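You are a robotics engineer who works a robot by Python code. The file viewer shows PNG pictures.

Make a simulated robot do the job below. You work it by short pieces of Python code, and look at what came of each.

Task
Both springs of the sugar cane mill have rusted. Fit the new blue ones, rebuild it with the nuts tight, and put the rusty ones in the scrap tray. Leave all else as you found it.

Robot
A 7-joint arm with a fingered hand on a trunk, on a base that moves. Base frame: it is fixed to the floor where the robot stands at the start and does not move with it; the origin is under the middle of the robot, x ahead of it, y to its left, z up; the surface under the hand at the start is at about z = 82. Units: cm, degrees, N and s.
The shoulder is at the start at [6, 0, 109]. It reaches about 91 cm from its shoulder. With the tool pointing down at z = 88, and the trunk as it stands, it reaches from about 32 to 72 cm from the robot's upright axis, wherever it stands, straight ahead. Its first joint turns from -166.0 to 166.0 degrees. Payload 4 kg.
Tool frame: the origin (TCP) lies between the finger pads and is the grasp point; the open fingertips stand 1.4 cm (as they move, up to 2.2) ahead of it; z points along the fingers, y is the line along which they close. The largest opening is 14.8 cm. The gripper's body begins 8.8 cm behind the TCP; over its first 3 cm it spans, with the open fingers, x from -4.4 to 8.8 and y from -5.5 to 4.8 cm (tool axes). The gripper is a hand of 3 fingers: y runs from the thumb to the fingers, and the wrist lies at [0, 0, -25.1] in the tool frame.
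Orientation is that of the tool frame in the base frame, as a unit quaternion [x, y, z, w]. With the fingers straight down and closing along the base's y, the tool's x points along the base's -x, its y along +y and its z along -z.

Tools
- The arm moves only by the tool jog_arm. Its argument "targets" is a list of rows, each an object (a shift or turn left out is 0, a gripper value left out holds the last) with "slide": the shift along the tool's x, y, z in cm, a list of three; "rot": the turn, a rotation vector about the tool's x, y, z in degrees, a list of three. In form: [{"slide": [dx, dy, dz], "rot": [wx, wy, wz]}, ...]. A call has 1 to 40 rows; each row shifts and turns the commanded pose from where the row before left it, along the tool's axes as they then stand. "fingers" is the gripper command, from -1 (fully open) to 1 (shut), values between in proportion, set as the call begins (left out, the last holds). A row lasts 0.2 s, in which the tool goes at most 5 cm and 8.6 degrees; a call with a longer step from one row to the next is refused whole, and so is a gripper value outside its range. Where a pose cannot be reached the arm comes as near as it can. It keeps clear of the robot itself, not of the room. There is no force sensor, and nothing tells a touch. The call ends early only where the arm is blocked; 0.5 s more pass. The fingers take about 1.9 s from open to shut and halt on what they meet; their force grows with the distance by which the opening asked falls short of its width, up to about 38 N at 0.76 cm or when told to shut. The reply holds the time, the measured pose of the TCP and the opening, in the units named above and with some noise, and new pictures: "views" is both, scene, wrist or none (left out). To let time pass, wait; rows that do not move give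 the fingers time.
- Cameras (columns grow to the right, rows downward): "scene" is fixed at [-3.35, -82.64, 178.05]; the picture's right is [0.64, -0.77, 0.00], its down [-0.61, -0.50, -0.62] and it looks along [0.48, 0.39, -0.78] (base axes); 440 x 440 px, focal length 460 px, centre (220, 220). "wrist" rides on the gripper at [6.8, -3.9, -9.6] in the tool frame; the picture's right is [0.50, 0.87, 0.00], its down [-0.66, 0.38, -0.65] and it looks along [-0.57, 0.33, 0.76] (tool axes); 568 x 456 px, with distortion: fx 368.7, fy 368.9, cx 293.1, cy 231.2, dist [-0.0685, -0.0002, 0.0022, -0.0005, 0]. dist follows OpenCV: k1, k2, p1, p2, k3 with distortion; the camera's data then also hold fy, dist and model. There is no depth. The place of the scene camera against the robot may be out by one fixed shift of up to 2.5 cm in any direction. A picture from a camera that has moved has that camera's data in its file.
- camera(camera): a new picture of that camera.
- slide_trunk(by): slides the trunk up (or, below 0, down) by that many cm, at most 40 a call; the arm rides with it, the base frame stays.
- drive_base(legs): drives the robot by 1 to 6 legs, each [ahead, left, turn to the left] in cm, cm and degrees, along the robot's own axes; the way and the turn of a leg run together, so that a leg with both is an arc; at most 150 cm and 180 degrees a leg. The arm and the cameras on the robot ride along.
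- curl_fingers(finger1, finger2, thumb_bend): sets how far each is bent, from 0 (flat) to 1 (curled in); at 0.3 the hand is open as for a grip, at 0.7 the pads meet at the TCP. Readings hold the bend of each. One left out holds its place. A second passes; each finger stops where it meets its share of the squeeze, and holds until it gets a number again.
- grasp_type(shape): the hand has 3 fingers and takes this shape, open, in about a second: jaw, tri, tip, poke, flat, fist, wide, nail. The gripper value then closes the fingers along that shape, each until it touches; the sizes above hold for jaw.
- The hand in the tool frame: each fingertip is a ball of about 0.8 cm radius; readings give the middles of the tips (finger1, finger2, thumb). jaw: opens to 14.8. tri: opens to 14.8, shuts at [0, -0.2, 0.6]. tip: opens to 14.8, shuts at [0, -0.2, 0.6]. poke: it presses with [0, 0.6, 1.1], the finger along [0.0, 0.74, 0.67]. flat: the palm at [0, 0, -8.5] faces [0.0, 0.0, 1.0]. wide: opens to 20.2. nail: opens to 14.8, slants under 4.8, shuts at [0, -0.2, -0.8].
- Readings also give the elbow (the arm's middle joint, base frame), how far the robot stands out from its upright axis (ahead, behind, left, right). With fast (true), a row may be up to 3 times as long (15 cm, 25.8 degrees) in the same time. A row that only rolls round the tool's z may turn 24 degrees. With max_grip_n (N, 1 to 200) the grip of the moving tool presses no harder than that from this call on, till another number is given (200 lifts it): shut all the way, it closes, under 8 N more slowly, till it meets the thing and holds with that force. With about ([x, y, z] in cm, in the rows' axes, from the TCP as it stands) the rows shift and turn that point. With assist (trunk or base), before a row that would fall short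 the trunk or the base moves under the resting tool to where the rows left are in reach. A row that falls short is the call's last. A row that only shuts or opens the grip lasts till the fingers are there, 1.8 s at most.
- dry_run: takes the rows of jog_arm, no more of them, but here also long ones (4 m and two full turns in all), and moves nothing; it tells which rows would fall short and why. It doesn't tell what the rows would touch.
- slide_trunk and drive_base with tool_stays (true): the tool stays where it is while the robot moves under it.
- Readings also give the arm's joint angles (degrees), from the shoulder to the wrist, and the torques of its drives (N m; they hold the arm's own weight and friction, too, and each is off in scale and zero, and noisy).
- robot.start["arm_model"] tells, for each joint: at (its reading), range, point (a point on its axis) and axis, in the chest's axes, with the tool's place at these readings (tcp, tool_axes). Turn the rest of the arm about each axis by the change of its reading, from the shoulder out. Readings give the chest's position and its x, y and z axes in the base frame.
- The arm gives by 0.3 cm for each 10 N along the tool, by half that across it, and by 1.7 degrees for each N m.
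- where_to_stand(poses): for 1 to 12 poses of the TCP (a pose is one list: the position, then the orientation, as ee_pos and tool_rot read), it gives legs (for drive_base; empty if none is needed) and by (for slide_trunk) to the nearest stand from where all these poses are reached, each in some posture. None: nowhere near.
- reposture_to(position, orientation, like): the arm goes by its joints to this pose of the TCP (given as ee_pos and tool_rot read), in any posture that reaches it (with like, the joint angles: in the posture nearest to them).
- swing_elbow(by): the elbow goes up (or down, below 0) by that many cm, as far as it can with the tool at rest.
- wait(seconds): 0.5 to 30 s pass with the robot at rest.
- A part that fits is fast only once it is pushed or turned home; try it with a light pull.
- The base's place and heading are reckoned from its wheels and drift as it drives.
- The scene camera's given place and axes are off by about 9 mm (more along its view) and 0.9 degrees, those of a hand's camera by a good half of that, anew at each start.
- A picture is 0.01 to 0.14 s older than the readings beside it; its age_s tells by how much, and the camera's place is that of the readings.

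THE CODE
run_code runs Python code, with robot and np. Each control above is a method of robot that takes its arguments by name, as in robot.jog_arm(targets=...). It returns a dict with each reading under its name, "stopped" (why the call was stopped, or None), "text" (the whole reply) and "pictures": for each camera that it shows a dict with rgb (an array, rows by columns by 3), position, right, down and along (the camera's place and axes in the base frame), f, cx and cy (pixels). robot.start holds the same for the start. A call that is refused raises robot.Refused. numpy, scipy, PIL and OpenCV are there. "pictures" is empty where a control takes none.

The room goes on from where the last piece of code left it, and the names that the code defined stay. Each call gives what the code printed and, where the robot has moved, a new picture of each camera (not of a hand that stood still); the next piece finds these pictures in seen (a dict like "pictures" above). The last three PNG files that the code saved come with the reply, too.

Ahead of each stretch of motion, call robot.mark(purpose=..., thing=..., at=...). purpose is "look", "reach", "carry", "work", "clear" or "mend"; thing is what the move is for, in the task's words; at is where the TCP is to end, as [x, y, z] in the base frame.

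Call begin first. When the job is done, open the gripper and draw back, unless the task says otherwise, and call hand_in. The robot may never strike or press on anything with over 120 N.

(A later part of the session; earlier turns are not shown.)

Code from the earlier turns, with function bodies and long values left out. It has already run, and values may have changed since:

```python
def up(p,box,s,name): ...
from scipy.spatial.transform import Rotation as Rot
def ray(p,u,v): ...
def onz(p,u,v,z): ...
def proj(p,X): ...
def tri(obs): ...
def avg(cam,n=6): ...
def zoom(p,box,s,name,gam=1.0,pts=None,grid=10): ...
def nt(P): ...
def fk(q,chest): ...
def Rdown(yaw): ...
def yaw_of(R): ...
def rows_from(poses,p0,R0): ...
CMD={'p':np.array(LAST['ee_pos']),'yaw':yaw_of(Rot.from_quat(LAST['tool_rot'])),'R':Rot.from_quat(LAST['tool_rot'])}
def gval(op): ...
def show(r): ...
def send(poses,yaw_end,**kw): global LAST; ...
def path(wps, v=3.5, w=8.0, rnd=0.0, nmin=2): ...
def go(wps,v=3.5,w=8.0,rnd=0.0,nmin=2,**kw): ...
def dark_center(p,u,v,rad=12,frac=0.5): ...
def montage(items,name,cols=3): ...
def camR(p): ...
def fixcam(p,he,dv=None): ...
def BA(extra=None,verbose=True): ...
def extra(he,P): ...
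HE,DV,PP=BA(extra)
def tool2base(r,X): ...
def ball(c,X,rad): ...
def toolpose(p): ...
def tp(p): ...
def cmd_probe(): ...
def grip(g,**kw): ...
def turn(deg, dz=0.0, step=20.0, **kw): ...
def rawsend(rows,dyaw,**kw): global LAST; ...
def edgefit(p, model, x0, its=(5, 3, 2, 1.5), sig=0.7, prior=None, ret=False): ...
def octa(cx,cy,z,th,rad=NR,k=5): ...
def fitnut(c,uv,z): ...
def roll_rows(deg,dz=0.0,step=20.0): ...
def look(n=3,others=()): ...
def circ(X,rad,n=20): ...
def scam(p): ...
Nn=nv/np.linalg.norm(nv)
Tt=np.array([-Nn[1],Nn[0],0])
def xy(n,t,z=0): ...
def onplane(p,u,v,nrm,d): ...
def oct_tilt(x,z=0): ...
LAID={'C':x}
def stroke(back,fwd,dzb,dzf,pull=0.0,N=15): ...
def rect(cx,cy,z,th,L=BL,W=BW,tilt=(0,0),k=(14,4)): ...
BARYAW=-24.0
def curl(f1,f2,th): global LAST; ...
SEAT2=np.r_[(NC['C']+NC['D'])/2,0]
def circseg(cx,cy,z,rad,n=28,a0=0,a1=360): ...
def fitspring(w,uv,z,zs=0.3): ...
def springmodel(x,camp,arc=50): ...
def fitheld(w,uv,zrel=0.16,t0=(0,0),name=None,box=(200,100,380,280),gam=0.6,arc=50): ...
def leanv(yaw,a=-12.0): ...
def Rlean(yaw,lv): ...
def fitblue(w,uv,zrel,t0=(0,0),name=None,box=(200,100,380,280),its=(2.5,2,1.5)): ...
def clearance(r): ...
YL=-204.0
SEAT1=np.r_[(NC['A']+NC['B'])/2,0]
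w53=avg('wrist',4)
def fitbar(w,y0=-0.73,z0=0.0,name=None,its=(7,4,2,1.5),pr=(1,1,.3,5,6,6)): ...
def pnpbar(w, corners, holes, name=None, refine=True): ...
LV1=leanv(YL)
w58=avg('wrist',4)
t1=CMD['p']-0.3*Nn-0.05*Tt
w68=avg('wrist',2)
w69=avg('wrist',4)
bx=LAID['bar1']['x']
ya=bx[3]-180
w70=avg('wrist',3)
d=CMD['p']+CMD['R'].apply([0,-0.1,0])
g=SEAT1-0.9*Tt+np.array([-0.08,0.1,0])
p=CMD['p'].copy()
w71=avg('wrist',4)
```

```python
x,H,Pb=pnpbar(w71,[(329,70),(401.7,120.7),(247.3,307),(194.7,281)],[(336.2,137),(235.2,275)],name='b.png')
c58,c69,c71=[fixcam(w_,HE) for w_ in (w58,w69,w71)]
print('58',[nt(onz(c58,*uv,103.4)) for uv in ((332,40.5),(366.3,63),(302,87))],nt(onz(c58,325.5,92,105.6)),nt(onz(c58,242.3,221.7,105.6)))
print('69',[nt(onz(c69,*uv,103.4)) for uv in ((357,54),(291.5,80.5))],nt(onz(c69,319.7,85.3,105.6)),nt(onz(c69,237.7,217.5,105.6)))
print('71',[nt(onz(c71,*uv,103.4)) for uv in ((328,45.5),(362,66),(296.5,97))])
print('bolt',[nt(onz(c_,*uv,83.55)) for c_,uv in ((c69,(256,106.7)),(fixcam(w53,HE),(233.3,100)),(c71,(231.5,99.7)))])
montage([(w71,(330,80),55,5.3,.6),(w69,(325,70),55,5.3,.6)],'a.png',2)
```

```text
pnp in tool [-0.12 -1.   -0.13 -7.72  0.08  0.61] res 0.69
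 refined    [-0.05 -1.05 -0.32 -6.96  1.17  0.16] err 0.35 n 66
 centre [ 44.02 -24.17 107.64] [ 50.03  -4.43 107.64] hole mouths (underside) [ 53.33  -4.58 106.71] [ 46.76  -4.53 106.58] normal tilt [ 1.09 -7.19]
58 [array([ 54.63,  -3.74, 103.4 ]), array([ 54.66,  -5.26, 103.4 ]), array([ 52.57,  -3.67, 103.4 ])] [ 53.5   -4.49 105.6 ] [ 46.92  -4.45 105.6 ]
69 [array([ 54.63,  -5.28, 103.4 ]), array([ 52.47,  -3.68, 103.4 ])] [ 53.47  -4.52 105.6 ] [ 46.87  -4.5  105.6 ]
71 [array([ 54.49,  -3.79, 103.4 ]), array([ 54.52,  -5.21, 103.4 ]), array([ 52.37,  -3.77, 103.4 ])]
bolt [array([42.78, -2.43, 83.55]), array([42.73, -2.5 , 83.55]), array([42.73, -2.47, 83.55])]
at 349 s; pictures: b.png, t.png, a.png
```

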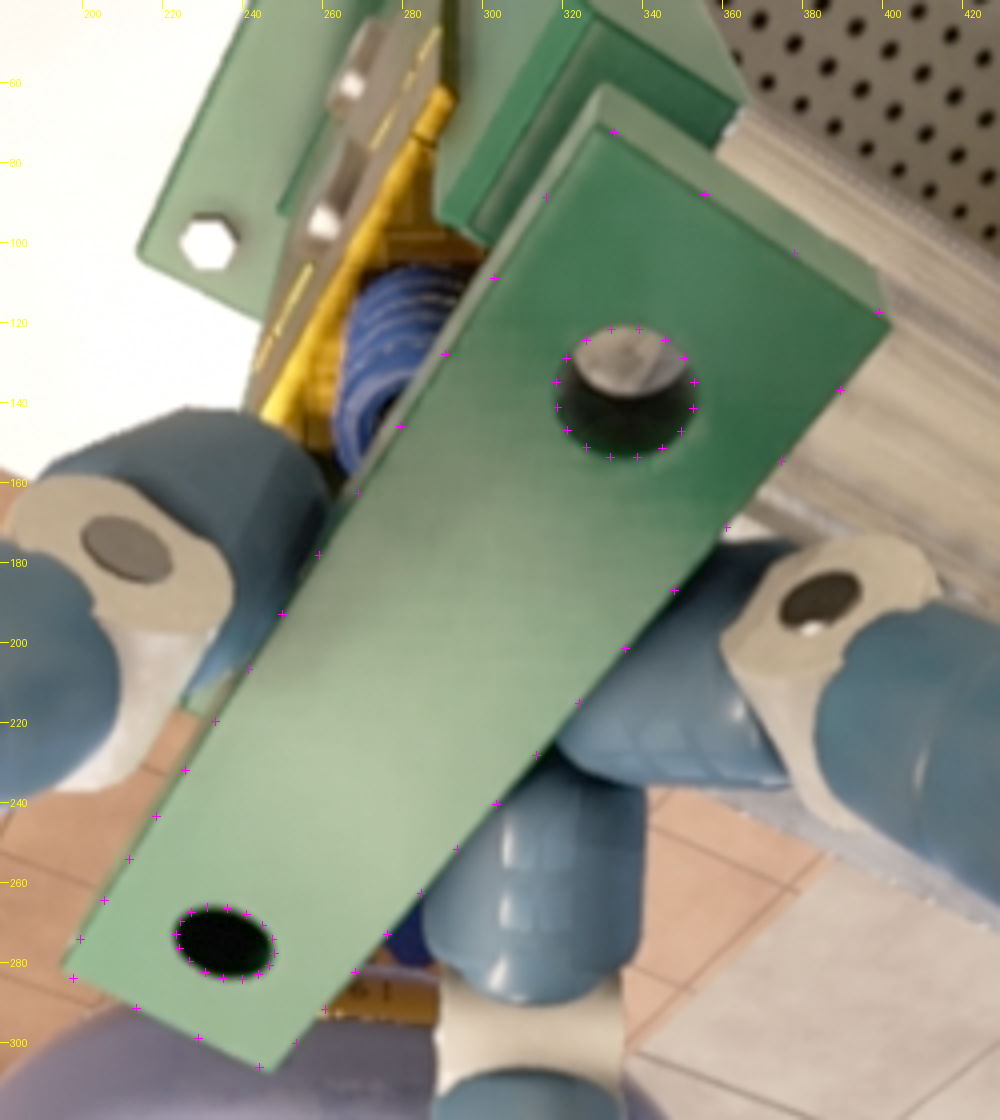

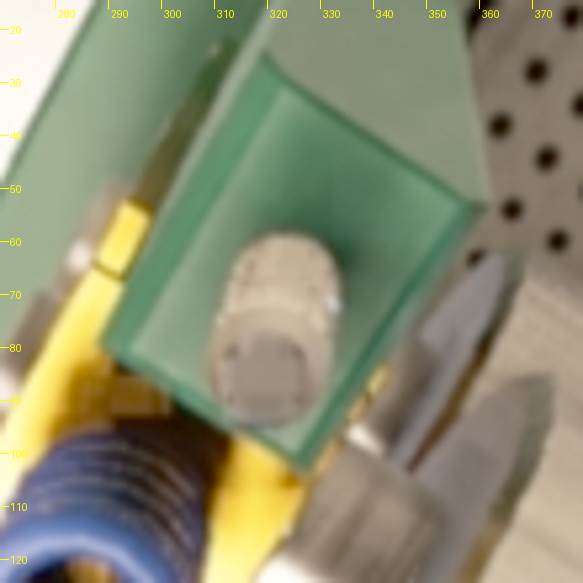

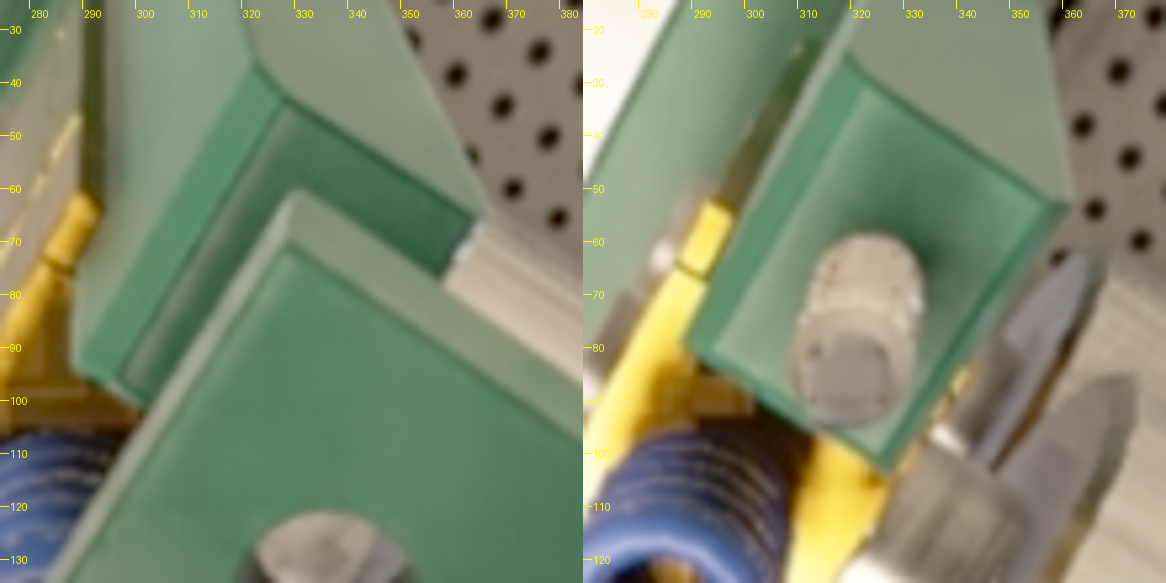

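```python
def bar_goto(xt,shift,dz_list,yaw,lean,**kw):
    Pc=CMD['p']+CMD['R'].apply(xt[:3])+shift; Rn=Rlean(yaw,lean); p=Pc-Rn.apply(xt[:3])
    return go([(p[0],p[1],p[2]+dz,yaw,*lean) for dz in dz_list],**kw)
XB=x.copy()
LB=leanv(YL,-6.8)+0.8*Tt
print(np.degrees(nt((Rlean(YL,LB)*Rot.from_rotvec(np.radians(XB[3:]))).apply([0,0,1]))[:2]))
r=bar_goto(XB,0.03*Nn-0.04*Tt,[-0.72],YL,LB,v=0.3,w=2.5)
w72=avg('wrist',4); print(tp(w72))
zoom(w72,(180,40,430,320),4,'a.png',0.7,grid=20); zoom(w72,(290,30,410,170),8,'b.png',0.7)
```

```text
[ 0.36 -0.17]
t 350.6 pos [43.77, -24.94, 106.47] cmd [ 43.68 -24.95 106.76] yaw 155.9 cmdyaw -204.0 tilt [2.03 6.23] open 2.67 stopped None
   q [-13.7, 19.6, -16.8, 92.0, 12.8, 68.0, 107.0] tq [-0.12, -13.79, -1.05, -6.33, 0.15, -0.13, -0.06] tips [[0.69, 0.85, 0.23], [-0.75, 0.86, 0.16], [0.01, -2.65, 0.67]] chest z 108.83
true [ 43.7  -25.   106.38] yaw 155.88 tilt [1.88 6.2 ]
at 351 s; pictures: scene, wrist, a.png, b.png
```

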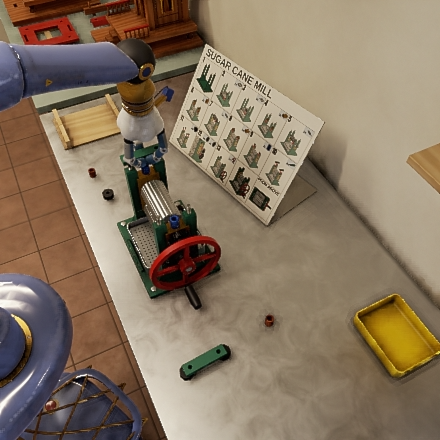

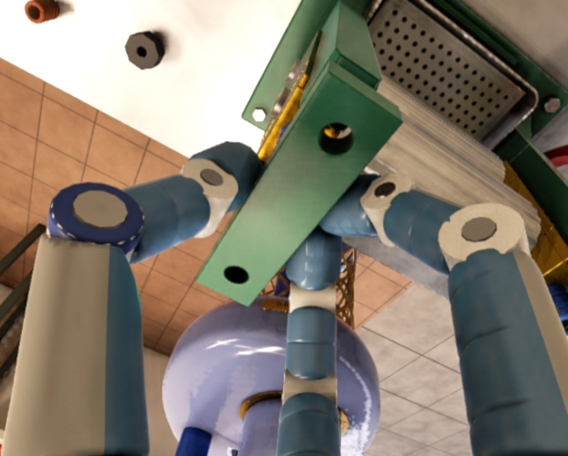

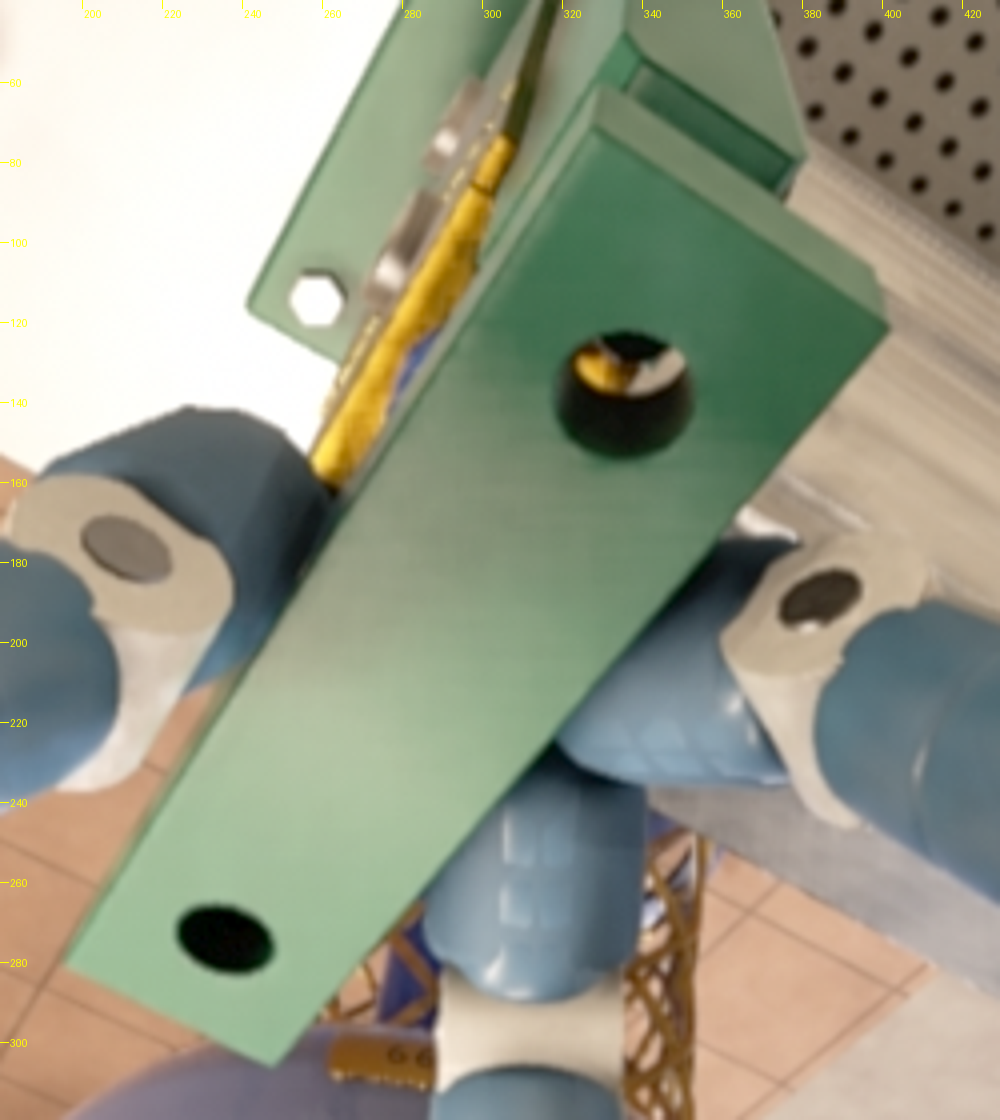

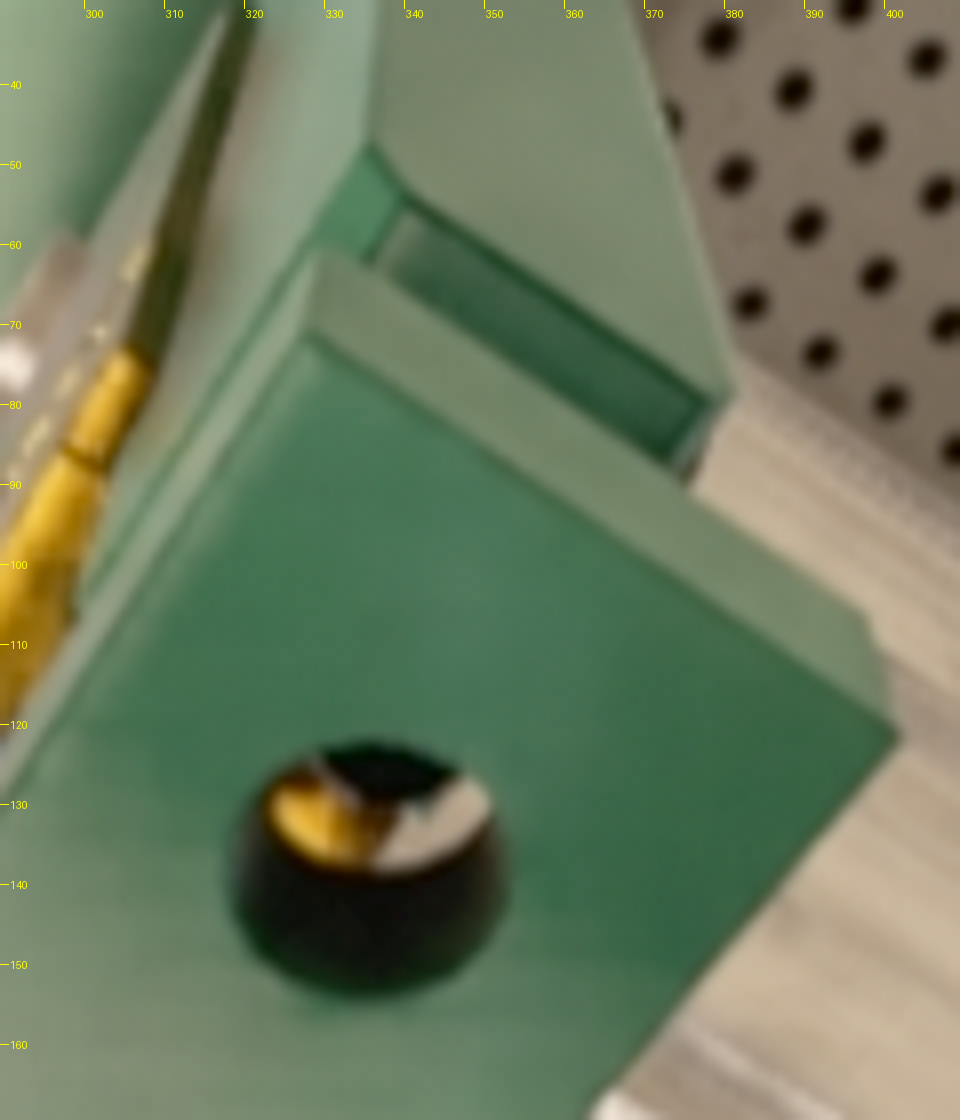

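```python
x,H,Pb=pnpbar(w72,[(328,70.7),(402,121.5),(248,306),(195,280)],[(335.7,138),(235.7,274.3)])
c=fixcam(w72,HE); pc=[nt(onz(c,*uv,103.4)) for uv in ((340,54),(378,79.7))]; print(pc)
sB=xy(np.mean(pc,0)[0]-1.145,np.mean(pc,0)[1],105.6); print('stud',nt(sB))
zoom(w72,(305,100,370,165),15,'a.png',0.5,pts=np.r_[proj(c,circ(sB,0.31,24)),proj(c,circ(H[0],0.475,24))])
```

```text
pnp in tool [-0.11 -1.02 -0.18 -7.52  1.27  0.34] res 0.64
 refined    [-0.06 -1.04 -0.29 -5.96  1.97 -0.04] err 0.27 n 64
 centre [ 44.06 -24.06 106.79] [ 50.02  -4.32 106.79] hole mouths (underside) [ 53.33  -4.33 105.85] [ 46.75  -4.29 105.72] normal tilt [1.16 0.47]
[array([ 54.56,  -3.6 , 103.4 ]), array([ 54.56,  -5.14, 103.4 ])]
stud [ 53.42  -4.37 105.6 ]
at 351 s; pictures: a.png
```

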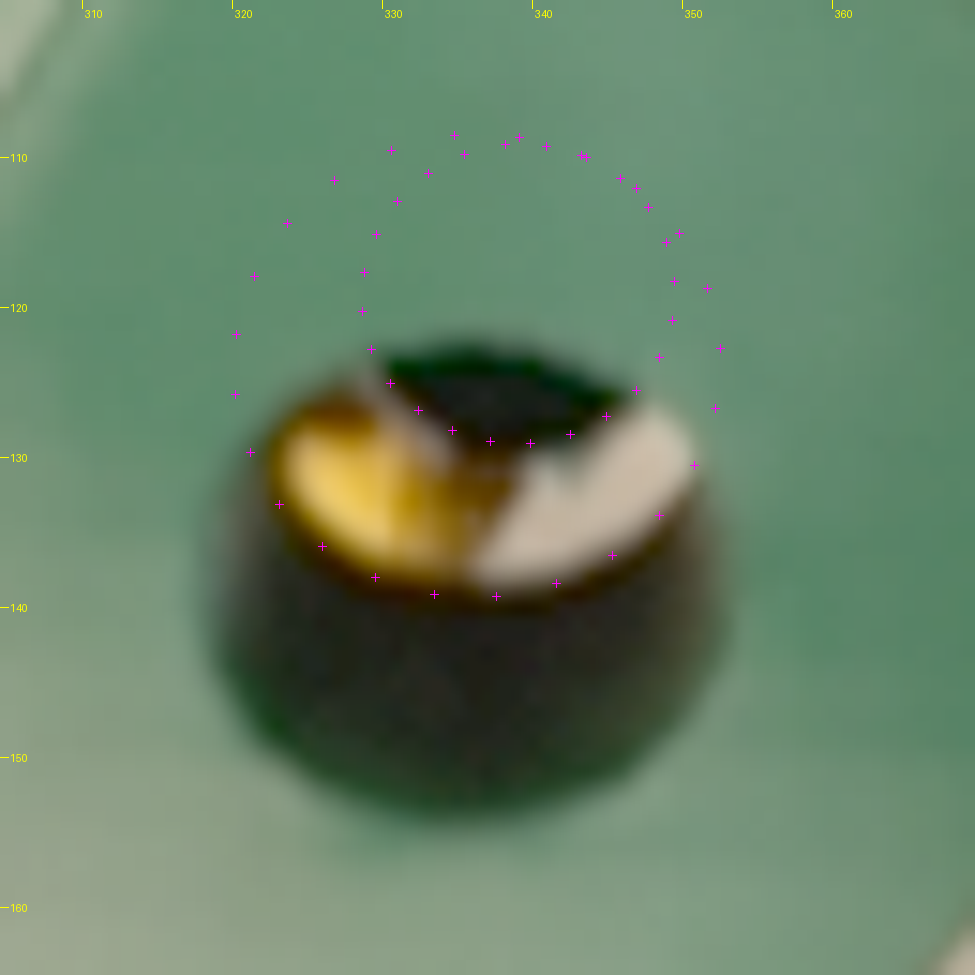

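```python
p=CMD['p']+0.06*Nn-0.02*Tt
r=go([(p[0],p[1],p[2]-0.1,YL,*LB),(p[0],p[1],p[2]-0.8,YL,*LB)],v=0.25)
w73=avg('wrist',3); print(tp(w73))
zoom(w73,(180,40,430,320),4,'a.png',0.6,grid=20)
```

```text
t 351.7 pos [43.82, -25.09, 105.73] cmd [ 43.73 -25.   105.96] yaw 155.9 cmdyaw -204.0 tilt [1.92 6.26] open 2.66 stopped None
   q [-13.5, 20.0, -16.8, 92.8, 13.1, 66.9, 106.6] tq [-0.46, -13.46, -0.91, -6.24, 0.11, -0.11, 0.01] tips [[0.69, 0.85, 0.23], [-0.75, 0.86, 0.16], [0.01, -2.65, 0.67]] chest z 108.83
true [ 43.77 -25.17 105.68] yaw 155.76 tilt [1.91 6.29]
at 352 s; pictures: scene, wrist, a.png
```

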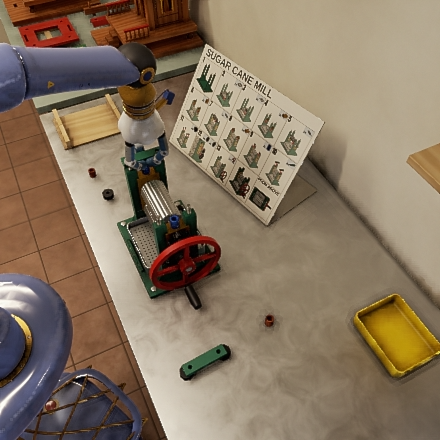

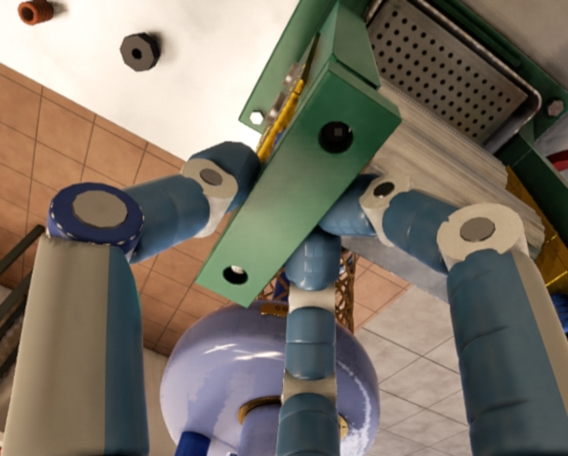

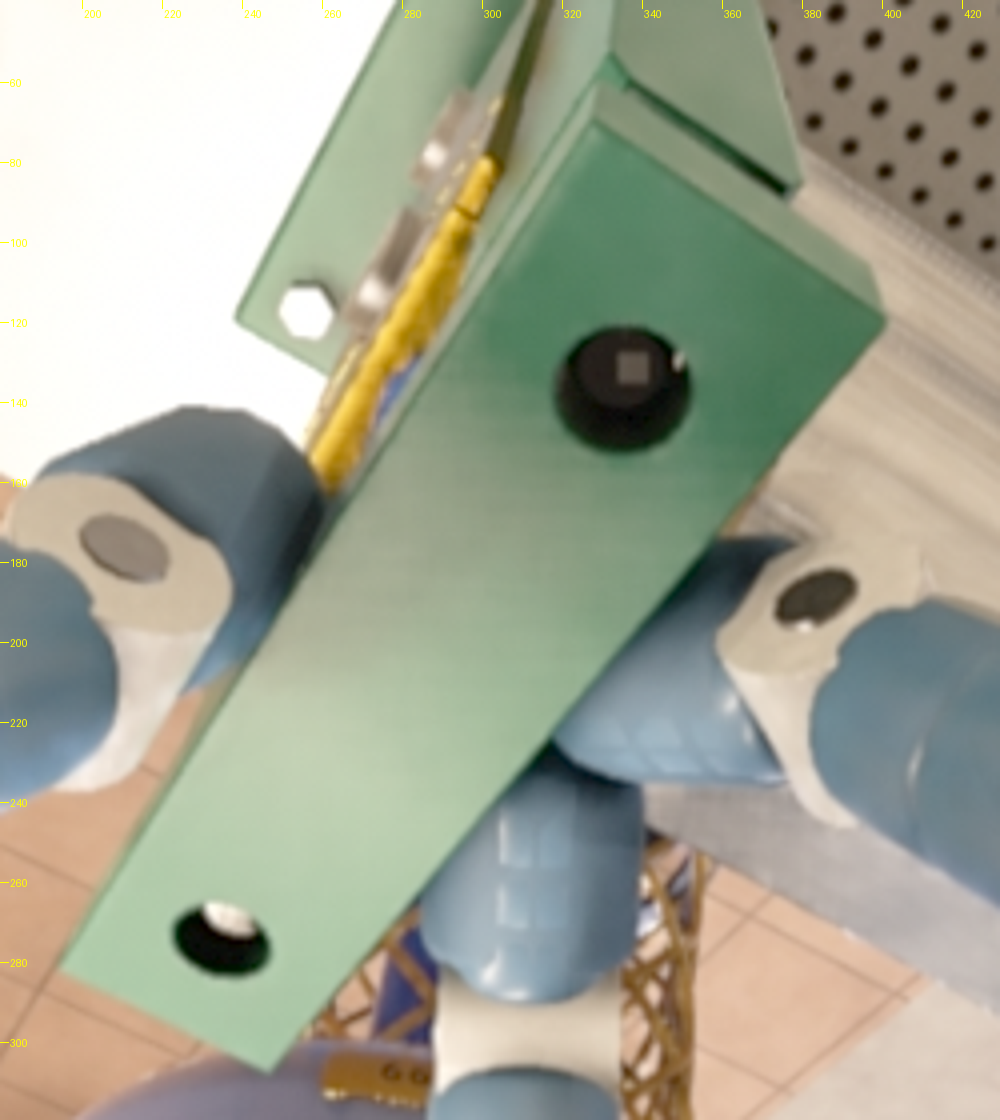

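```python
p=CMD['p'].copy()
r=go([(p[0],p[1],104.28,YL,*LB)],v=0.45)
r=grip(gval(6.2),max_grip_n=10)
w74=avg('wrist',4); print(tp(w74)); x=fitbar(w74,y0=-1.0,z0=-0.3,name='a.png',its=(5,3,2,1.5))
```

```text
t 353.2 pos [43.8, -24.91, 103.93] cmd [ 43.73 -25.   104.28] yaw 155.9 cmdyaw -204.0 tilt [1.92 6.26] open 2.69 stopped None
   q [-13.5, 20.8, -16.6, 94.7, 13.5, 64.2, 106.1] tq [-0.75, -14.42, -0.94, -6.17, 0.09, -0.04, 0.01] tips [[0.62, 0.87, 0.2], [-0.81, 0.94, 0.03], [-0.05, -2.46, 0.77]] chest z 108.84
t 354.6 pos [43.81, -24.9, 103.9] cmd [ 43.73 -25.   104.28] yaw 155.9 cmdyaw -204.0 tilt [1.92 6.26] open 6.16 stopped None
   q [-13.5, 20.8, -16.6, 94.7, 13.5, 64.1, 106.1] tq [-0.18, -13.58, -1.04, -5.89, 0.02, -0.03, -0.05] tips [[3.3, 1.98, 0.57], [-3.25, 1.86, 0.46], [0.03, -3.92, 0.6]] chest z 108.83
true [ 43.72 -25.04 103.96] yaw 155.90 tilt [1.94 6.22]
bar [ 44.04 -24.12 104.4  -24.69  -0.26  -0.8 ] nt [ 50.03  -4.38 104.4 ] in tool [-0.08 -1.01 -0.33] yaw rel -0.59 err 0.37 n 57
at 355 s; pictures: scene, wrist, a.png
```

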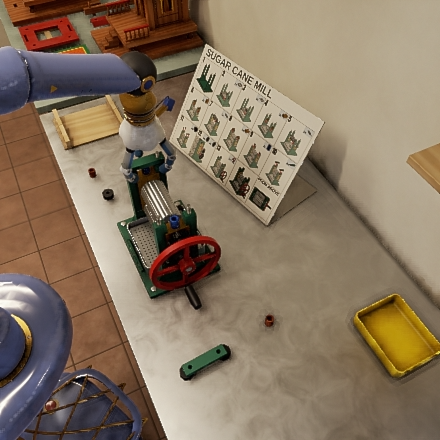

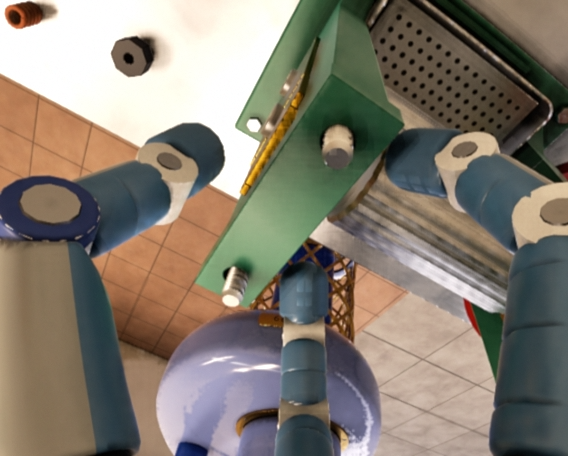

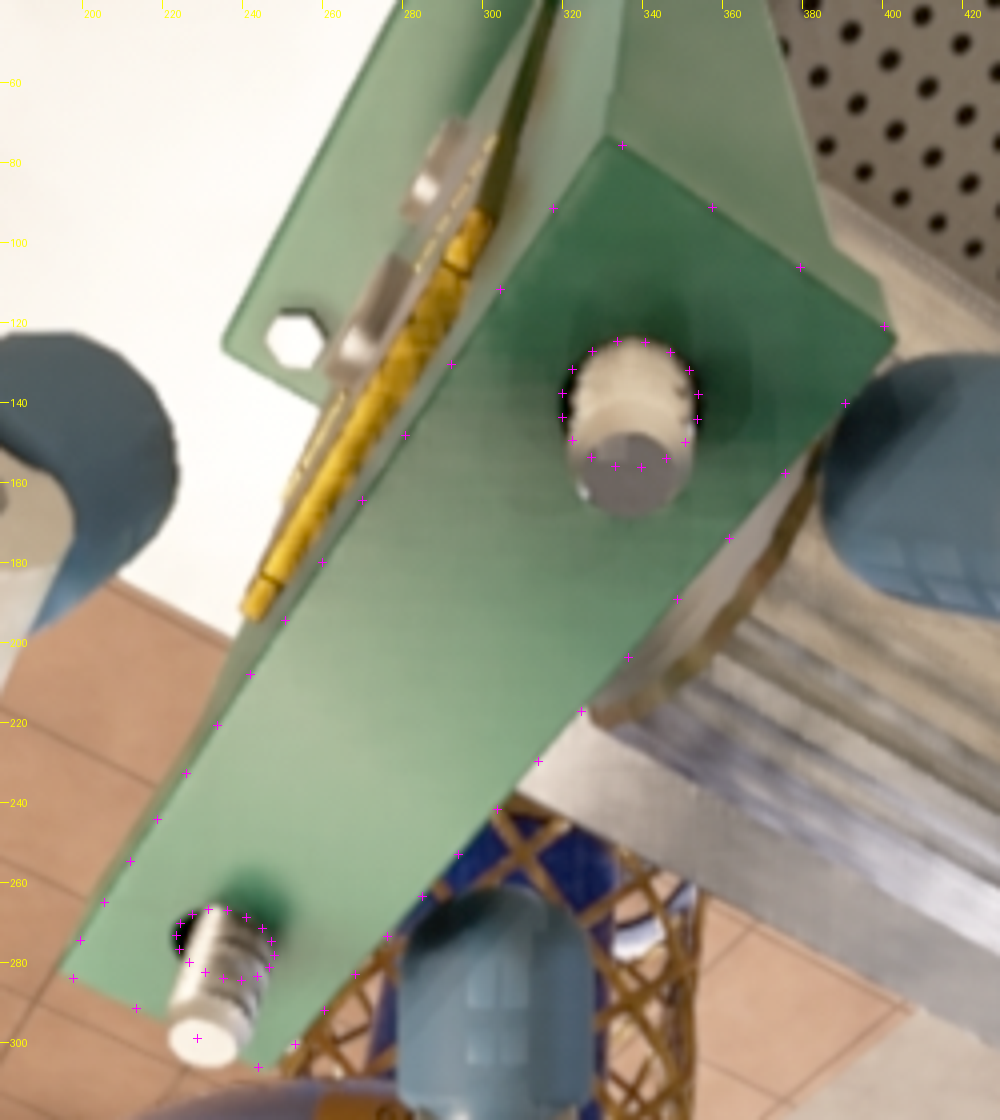

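```python
bx=LAID['bar2']['x']; ya=-21.0
d=bx[:2]-Rdown(ya).apply([0,-0.7,0])[:2]+np.array([0,0.05]); p=CMD['p'].copy(); m=xy(46.5,-42)
robot.mark(purpose='reach',thing='right crossbar of the sugar cane mill',at=[*map(float,d),84.8])
r=go([(p[0],p[1],110.5,YL+6),(m[0],m[1],110.5,-85),(d[0],d[1],97,-35),(d[0],d[1],87.5,ya)],rnd=2.0,v=3.2,w=8.2,max_grip_n=12)
w75=avg('wrist',3); print(tp(w75)); x=fitbar(w75,y0=-0.7,z0=2.5,name='a.png'); print(r['elbow'])
```

```text
t 360.2 pos [23.93, -57.99, 87.14] cmd [ 24.09 -58.09  87.5 ] yaw -21.1 cmdyaw -21.0 tilt [0.15 0.2 ] open 6.26 stopped None
   q [38.8, 28.5, -10.9, 117.6, 9.4, 34.7, -125.3] tq [-0.29, -14.07, -1.04, -3.78, -0.12, -0.06, -0.02] tips [[3.36, 1.93, 0.58], [-3.19, 1.95, 0.51], [-0.03, -3.94, 0.59]] chest z 108.83
true [ 23.9  -57.96  87.15] yaw -21.13 tilt [0.16 0.13]
bar [ 23.33 -58.69  85.32 -17.43   9.76  10.8 ] nt [ 44.96 -44.36  85.32] in tool [ 0.27 -0.9   1.83] yaw rel 3.71 err 0.11 n 36
[11.39, -40.88, 136.83]
at 360 s; pictures: scene, wrist, a.png
```

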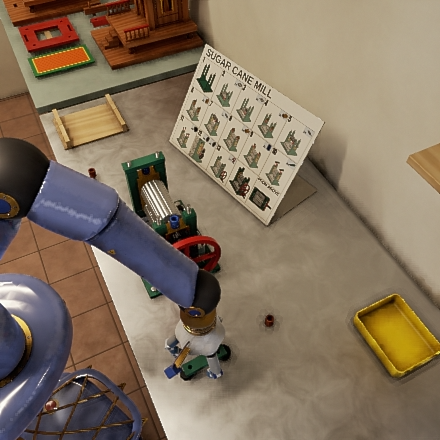

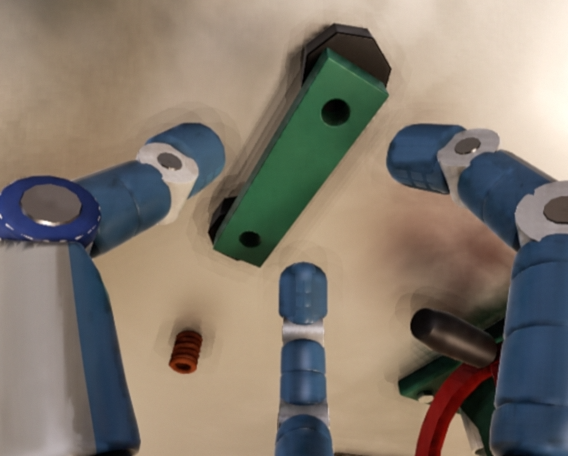

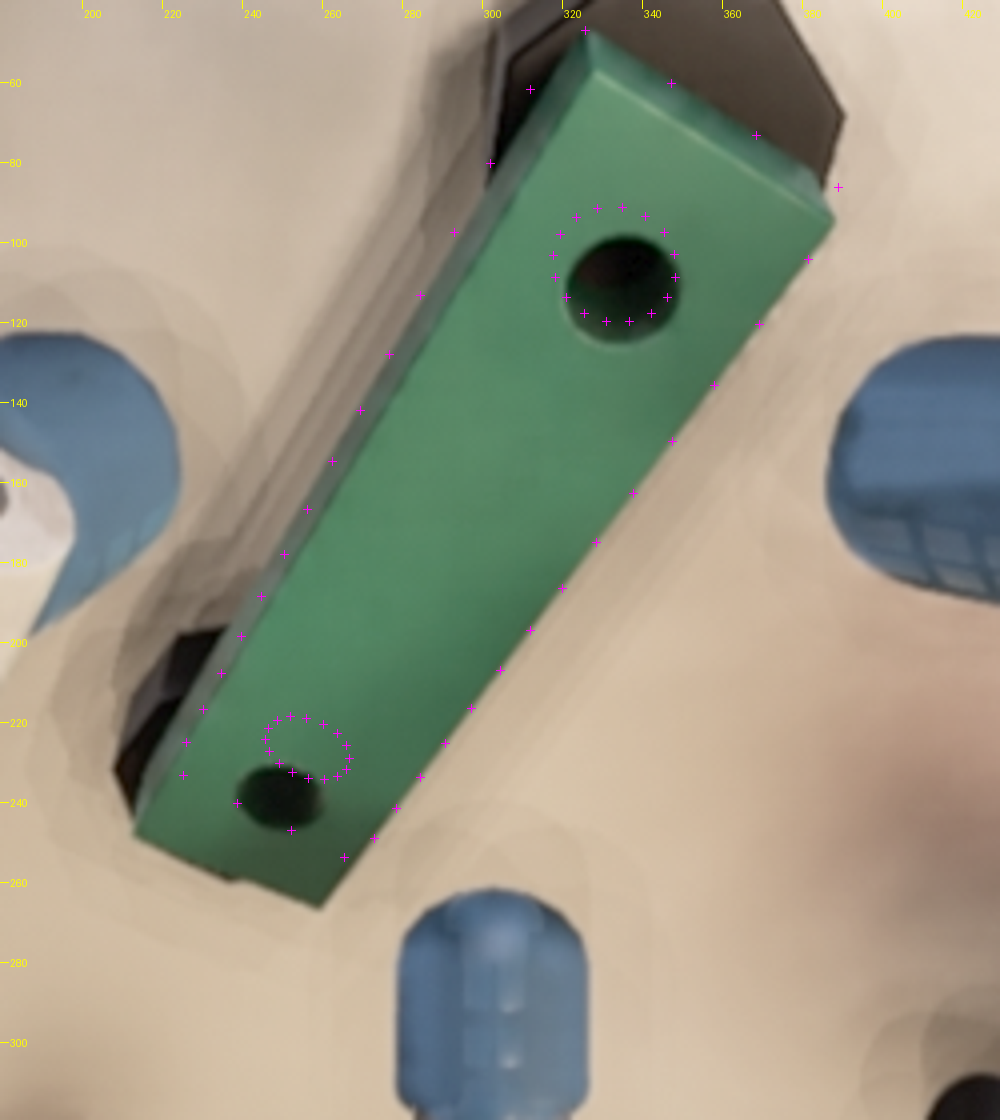

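```python
x,H,Pb=pnpbar(w75,[(328.3,57.3),(388.3,94),(259.3,266.5),(212.7,247.3)],[(335,111.5),(249.3,238.7)])
d=CMD['p']+CMD['R'].apply([x[0],x[1]+0.72,0]); zt=87.5-(x[2]+0.15); print(d,zt)
assert abs(zt-85.05)<0.3 and np.linalg.norm(d-CMD['p'])<0.5
r=go([(d[0],d[1],zt,ya)],v=1.3)
r=grip(1.0,max_grip_n=12)
LB=leanv(BARYAW,-6.0)
g=SEAT2-np.r_[Rlean(BARYAW,LB).apply([-0.05,-1.03,-0.3])[:2],0]; p=CMD['p'].copy(); m=xy(46.5,-41)
robot.mark(purpose='carry',thing='right crossbar of the sugar cane mill',at=[*map(float,g[:2]),104.3])
r=go([(p[0],p[1],97,ya),(m[0],m[1],110,BARYAW,*LB),(g[0],g[1],110,BARYAW,*LB),(g[0],g[1],107.3,BARYAW,*LB)],rnd=2.0,v=2.6)
w76=avg('wrist',4); print(tp(w76))
zoom(w76,(180,40,430,320),4,'a.png',0.7,grid=20); zoom(w76,(290,30,410,170),8,'b.png',0.7)
```

```text
pnp in tool [-0.28 -0.65  2.36  0.24 -0.25 -0.1 ] res 0.98
 refined    [-0.25 -0.66  2.22  1.44  0.09 -0.24] err 0.20 n 64
 centre [ 23.9  -58.66  84.93] [ 45.47 -44.1   84.93] hole mouths (underside) [ 42.18 -44.29  83.93] [ 48.75 -43.96  83.93] normal tilt [ 0.07 -1.25]
[ 24.34 -58.12  87.5 ] 85.12553287790374
t 361.4 pos [24.31, -58.04, 84.79] cmd [ 24.34 -58.12  85.13] yaw -21.3 cmdyaw -21.0 tilt [ 0.23 -0.04] open 6.26 stopped None
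   q [39.5, 32.0, -9.8, 117.1, 10.2, 31.6, -125.5] tq [0.03, -13.8, -0.74, -4.15, -0.02, -0.08, -0.04] tips [[3.36, 1.93, 0.58], [-3.19, 1.95, 0.51], [-0.03, -3.94, 0.59]] chest z 108.83
t 363.1 pos [24.32, -58.04, 84.8] cmd [ 24.34 -58.12  85.13] yaw -21.2 cmdyaw -21.0 tilt [0.13 0.09] open 3.14 stopped None
   q [39.5, 32.0, -9.8, 117.2, 10.3, 31.6, -125.6] tq [0.1, -14.02, -0.85, -3.94, -0.06, -0.08, -0.05] tips [[1.86, 1.22, 0.51], [-1.62, 1.15, 0.57], [-0.01, -2.52, 0.66]] chest z 108.83
t 367.6 pos [37.47, -38.82, 107.05] cmd [ 37.49 -38.8  107.3 ] yaw -24.2 cmdyaw -24.0 tilt [-2.34 -5.47] open 2.73 stopped None
   q [11.2, 13.0, -0.1, 99.4, -6.3, 68.9, -75.1] tq [-0.77, -12.25, -0.15, -6.53, -0.21, 0.01, 0.0] tips [[0.78, 0.99, 0.2], [-0.68, 1.01, 0.21], [-0.01, -2.52, 0.66]] chest z 108.83
true [ 37.52 -39.   106.94] yaw -24.06 tilt [-2.31 -5.6 ]
at 368 s; pictures: scene, wrist, a.png, b.png
```

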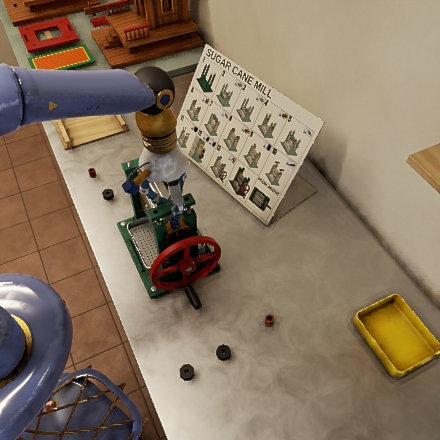

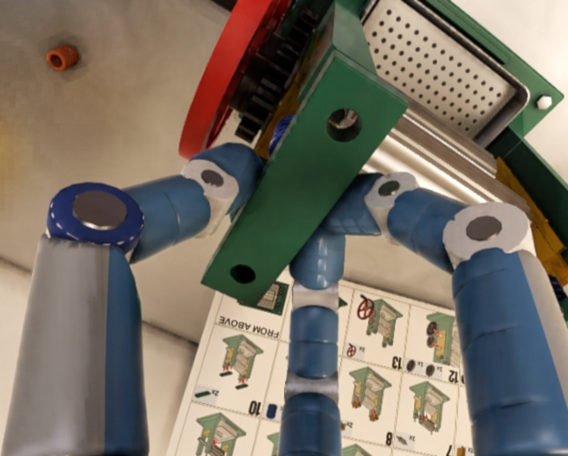

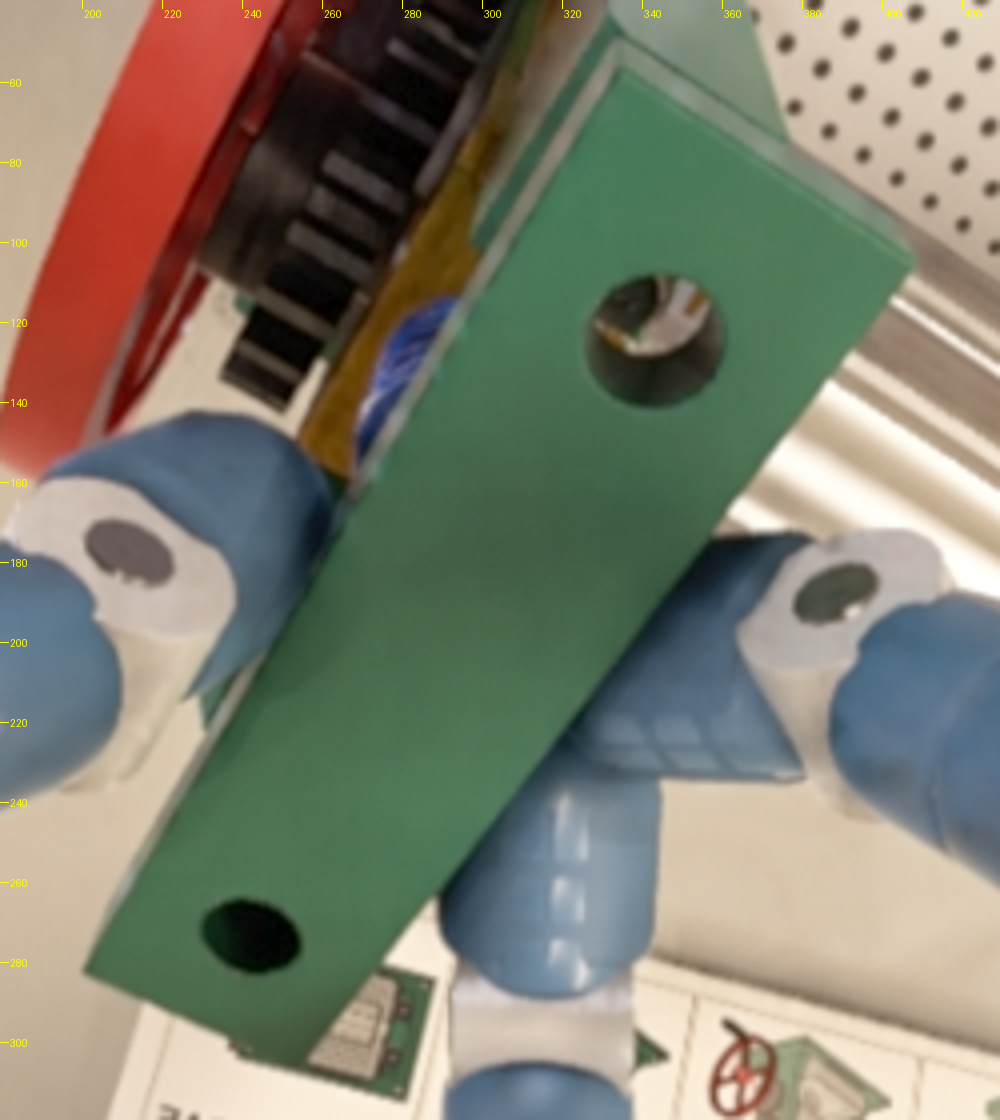

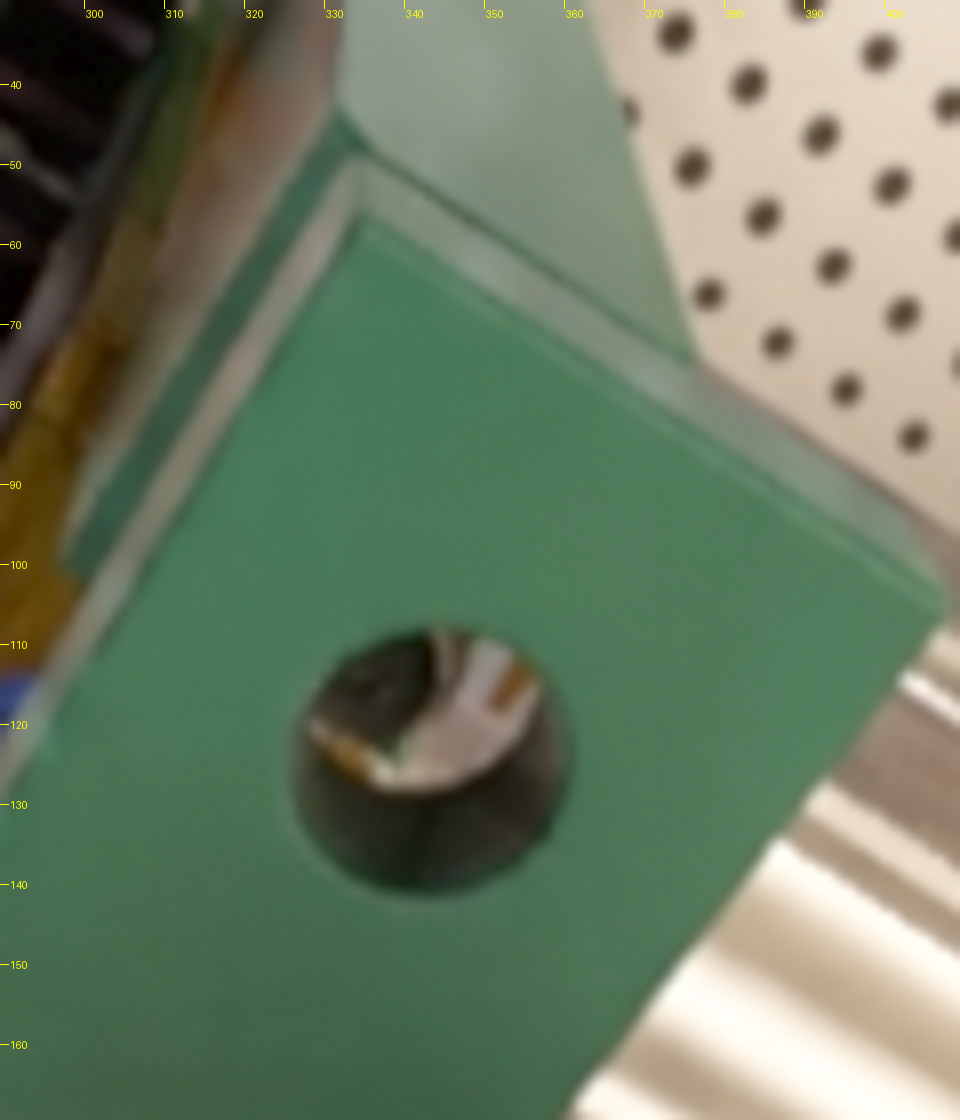

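```python
x,H,Pb=pnpbar(w76,[(334.3,56.5),(408,105),None,(200.3,282)],[(343.2,124.7),(242.3,273.3)],name='b.png')
c72=fixcam(w72,HE); c=fixcam(w76,HE)
ref=np.mean([nt(onz(c71,*uv,103.0))-[53.35,-4.49,0] for uv in ((323,36),(288,92.5))]+[nt(onz(c72,*uv,103.0))-[53.40,-4.36,0] for uv in ((335.7,47.5),(298.7,105))],0); print(ref)
pc=[nt(onz(c,*uv,103.0)) for uv in ((331.5,43.5),(297,99.5))]; print(pc)
sC=xy(*(np.mean(pc,0)[:2]+ref[:2]),105.6); print('stud',nt(sC))
zoom(w76,(310,90,375,155),15,'a.png',0.5,pts=np.r_[proj(c,circ(sC,0.31,24)),proj(c,circ(H[0],0.475,24))])
```

```text
pnp in tool [ 0.21 -0.92 -0.08 -7.67 -3.02 -0.58] res 0.69
 refined    [ 0.28 -0.97 -0.23 -7.63 -1.89 -0.67] err 0.30 n 65
 centre [ 36.88 -39.74 107.27] [ 49.75 -21.56 107.27] hole mouths (underside) [ 46.5  -21.56 106.16] [ 53.07 -21.51 106.39] normal tilt [2.03 1.57]
[  0.04   0.98 103.  ]
[array([ 45.54, -22.65, 103.  ]), array([ 47.88, -22.67, 103.  ])]
stud [ 46.75 -21.68 105.6 ]
at 368 s; pictures: b.png, a.png
```

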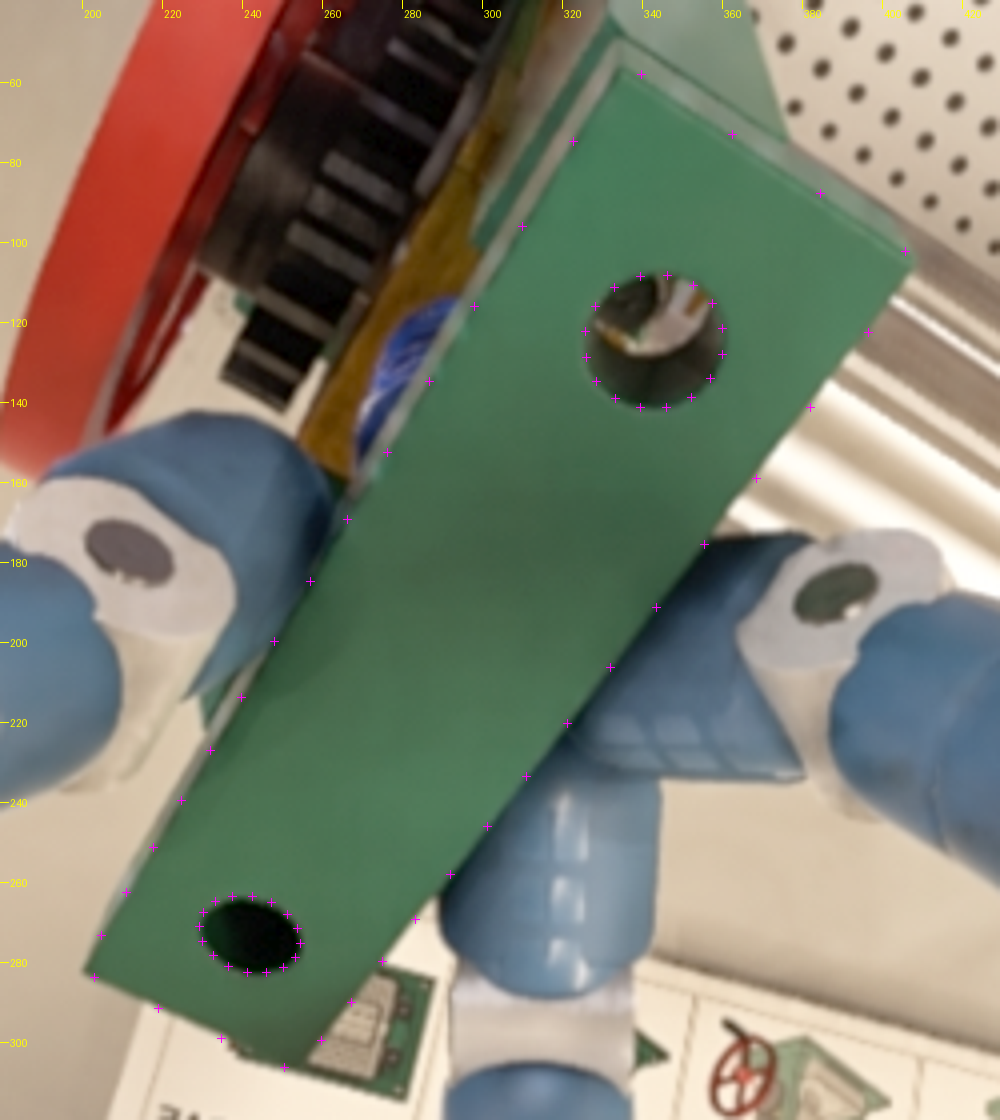

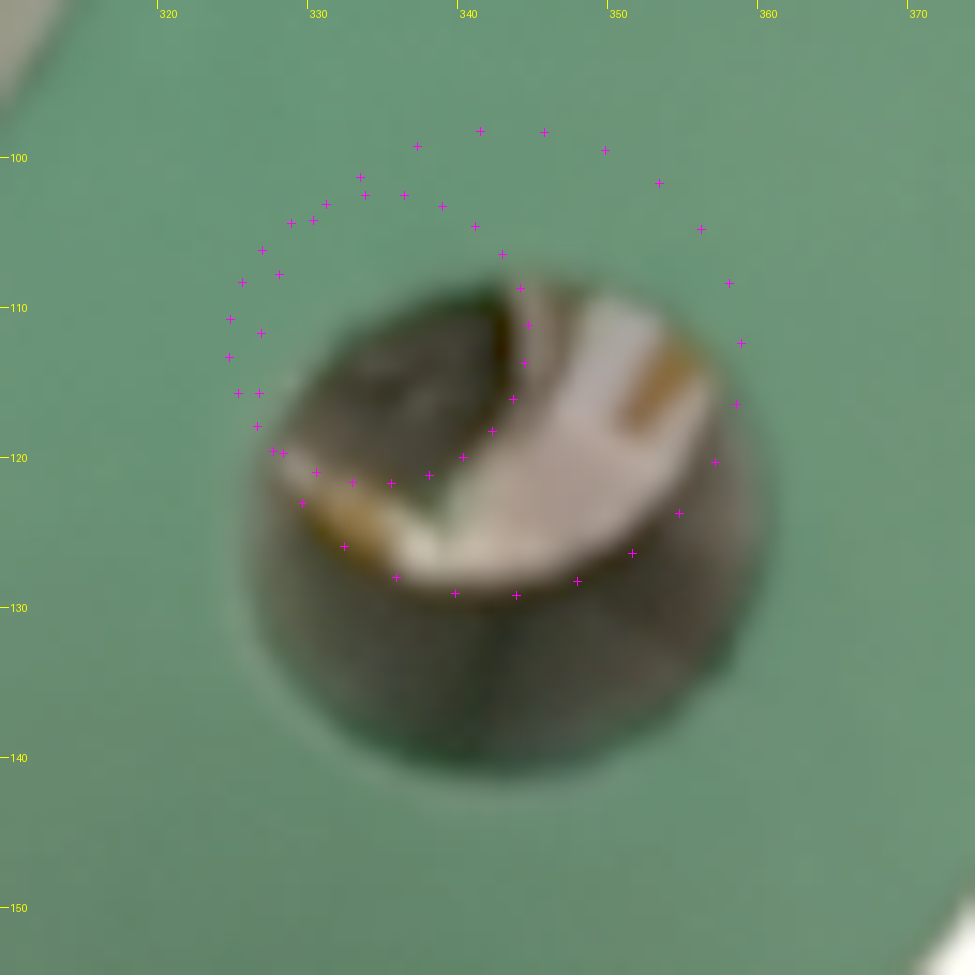

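```python
XB=x.copy(); YB=BARYAW-0.65
LB=leanv(BARYAW,-7.5)+2.1*Tt
print(np.degrees(nt((Rlean(YB,LB)*Rot.from_rotvec(np.radians(XB[3:]))).apply([0,0,1]))[:2]))
r=bar_goto(XB,0.29*Nn-0.15*Tt,[-0.4],YB,LB,v=0.25,w=1.5)
w77=avg('wrist',4); print(tp(w77))
x,H,Pb=pnpbar(w77,[(334.3,56.5),(408,105),None,(200.3,282)],[(343.2,124.7),(242.3,273.3)],name='b.png')
zoom(w77,(290,30,410,170),8,'a.png',0.6,pts=proj(fixcam(w77,HE),circ(H[0],0.475,24)))
```

```text
[-0.16  0.11]
t 368.6 pos [37.64, -39.12, 106.53] cmd [ 37.69 -39.06 106.87] yaw -24.8 cmdyaw -24.6 tilt [-4.99 -6.16] open 2.73 stopped None
   q [10.8, 15.2, -0.3, 97.2, -7.3, 71.2, -73.9] tq [-0.64, -12.77, -0.41, -6.44, -0.34, 0.2, -0.02] tips [[0.77, 0.89, 0.16], [-0.67, 0.97, 0.19], [-0.01, -2.52, 0.66]] chest z 108.83
true [ 37.67 -39.19 106.48] yaw -24.58 tilt [-4.77 -6.1 ]
 pnp in tool [ 0.21 -0.92 -0.08 -7.67 -3.02 -0.58] res 0.69
 refined    [ 0.29 -0.98 -0.26 -6.88 -1.66 -0.61] err 0.35 n 64
 centre [ 37.02 -39.93 106.87] [ 49.95 -21.68 106.87] hole mouths (underside) [ 46.66 -21.67 105.88] [ 53.24 -21.71 105.86] normal tilt [-0.18 -0.67]
at 369 s; pictures: scene, wrist, b.png, a.png
```

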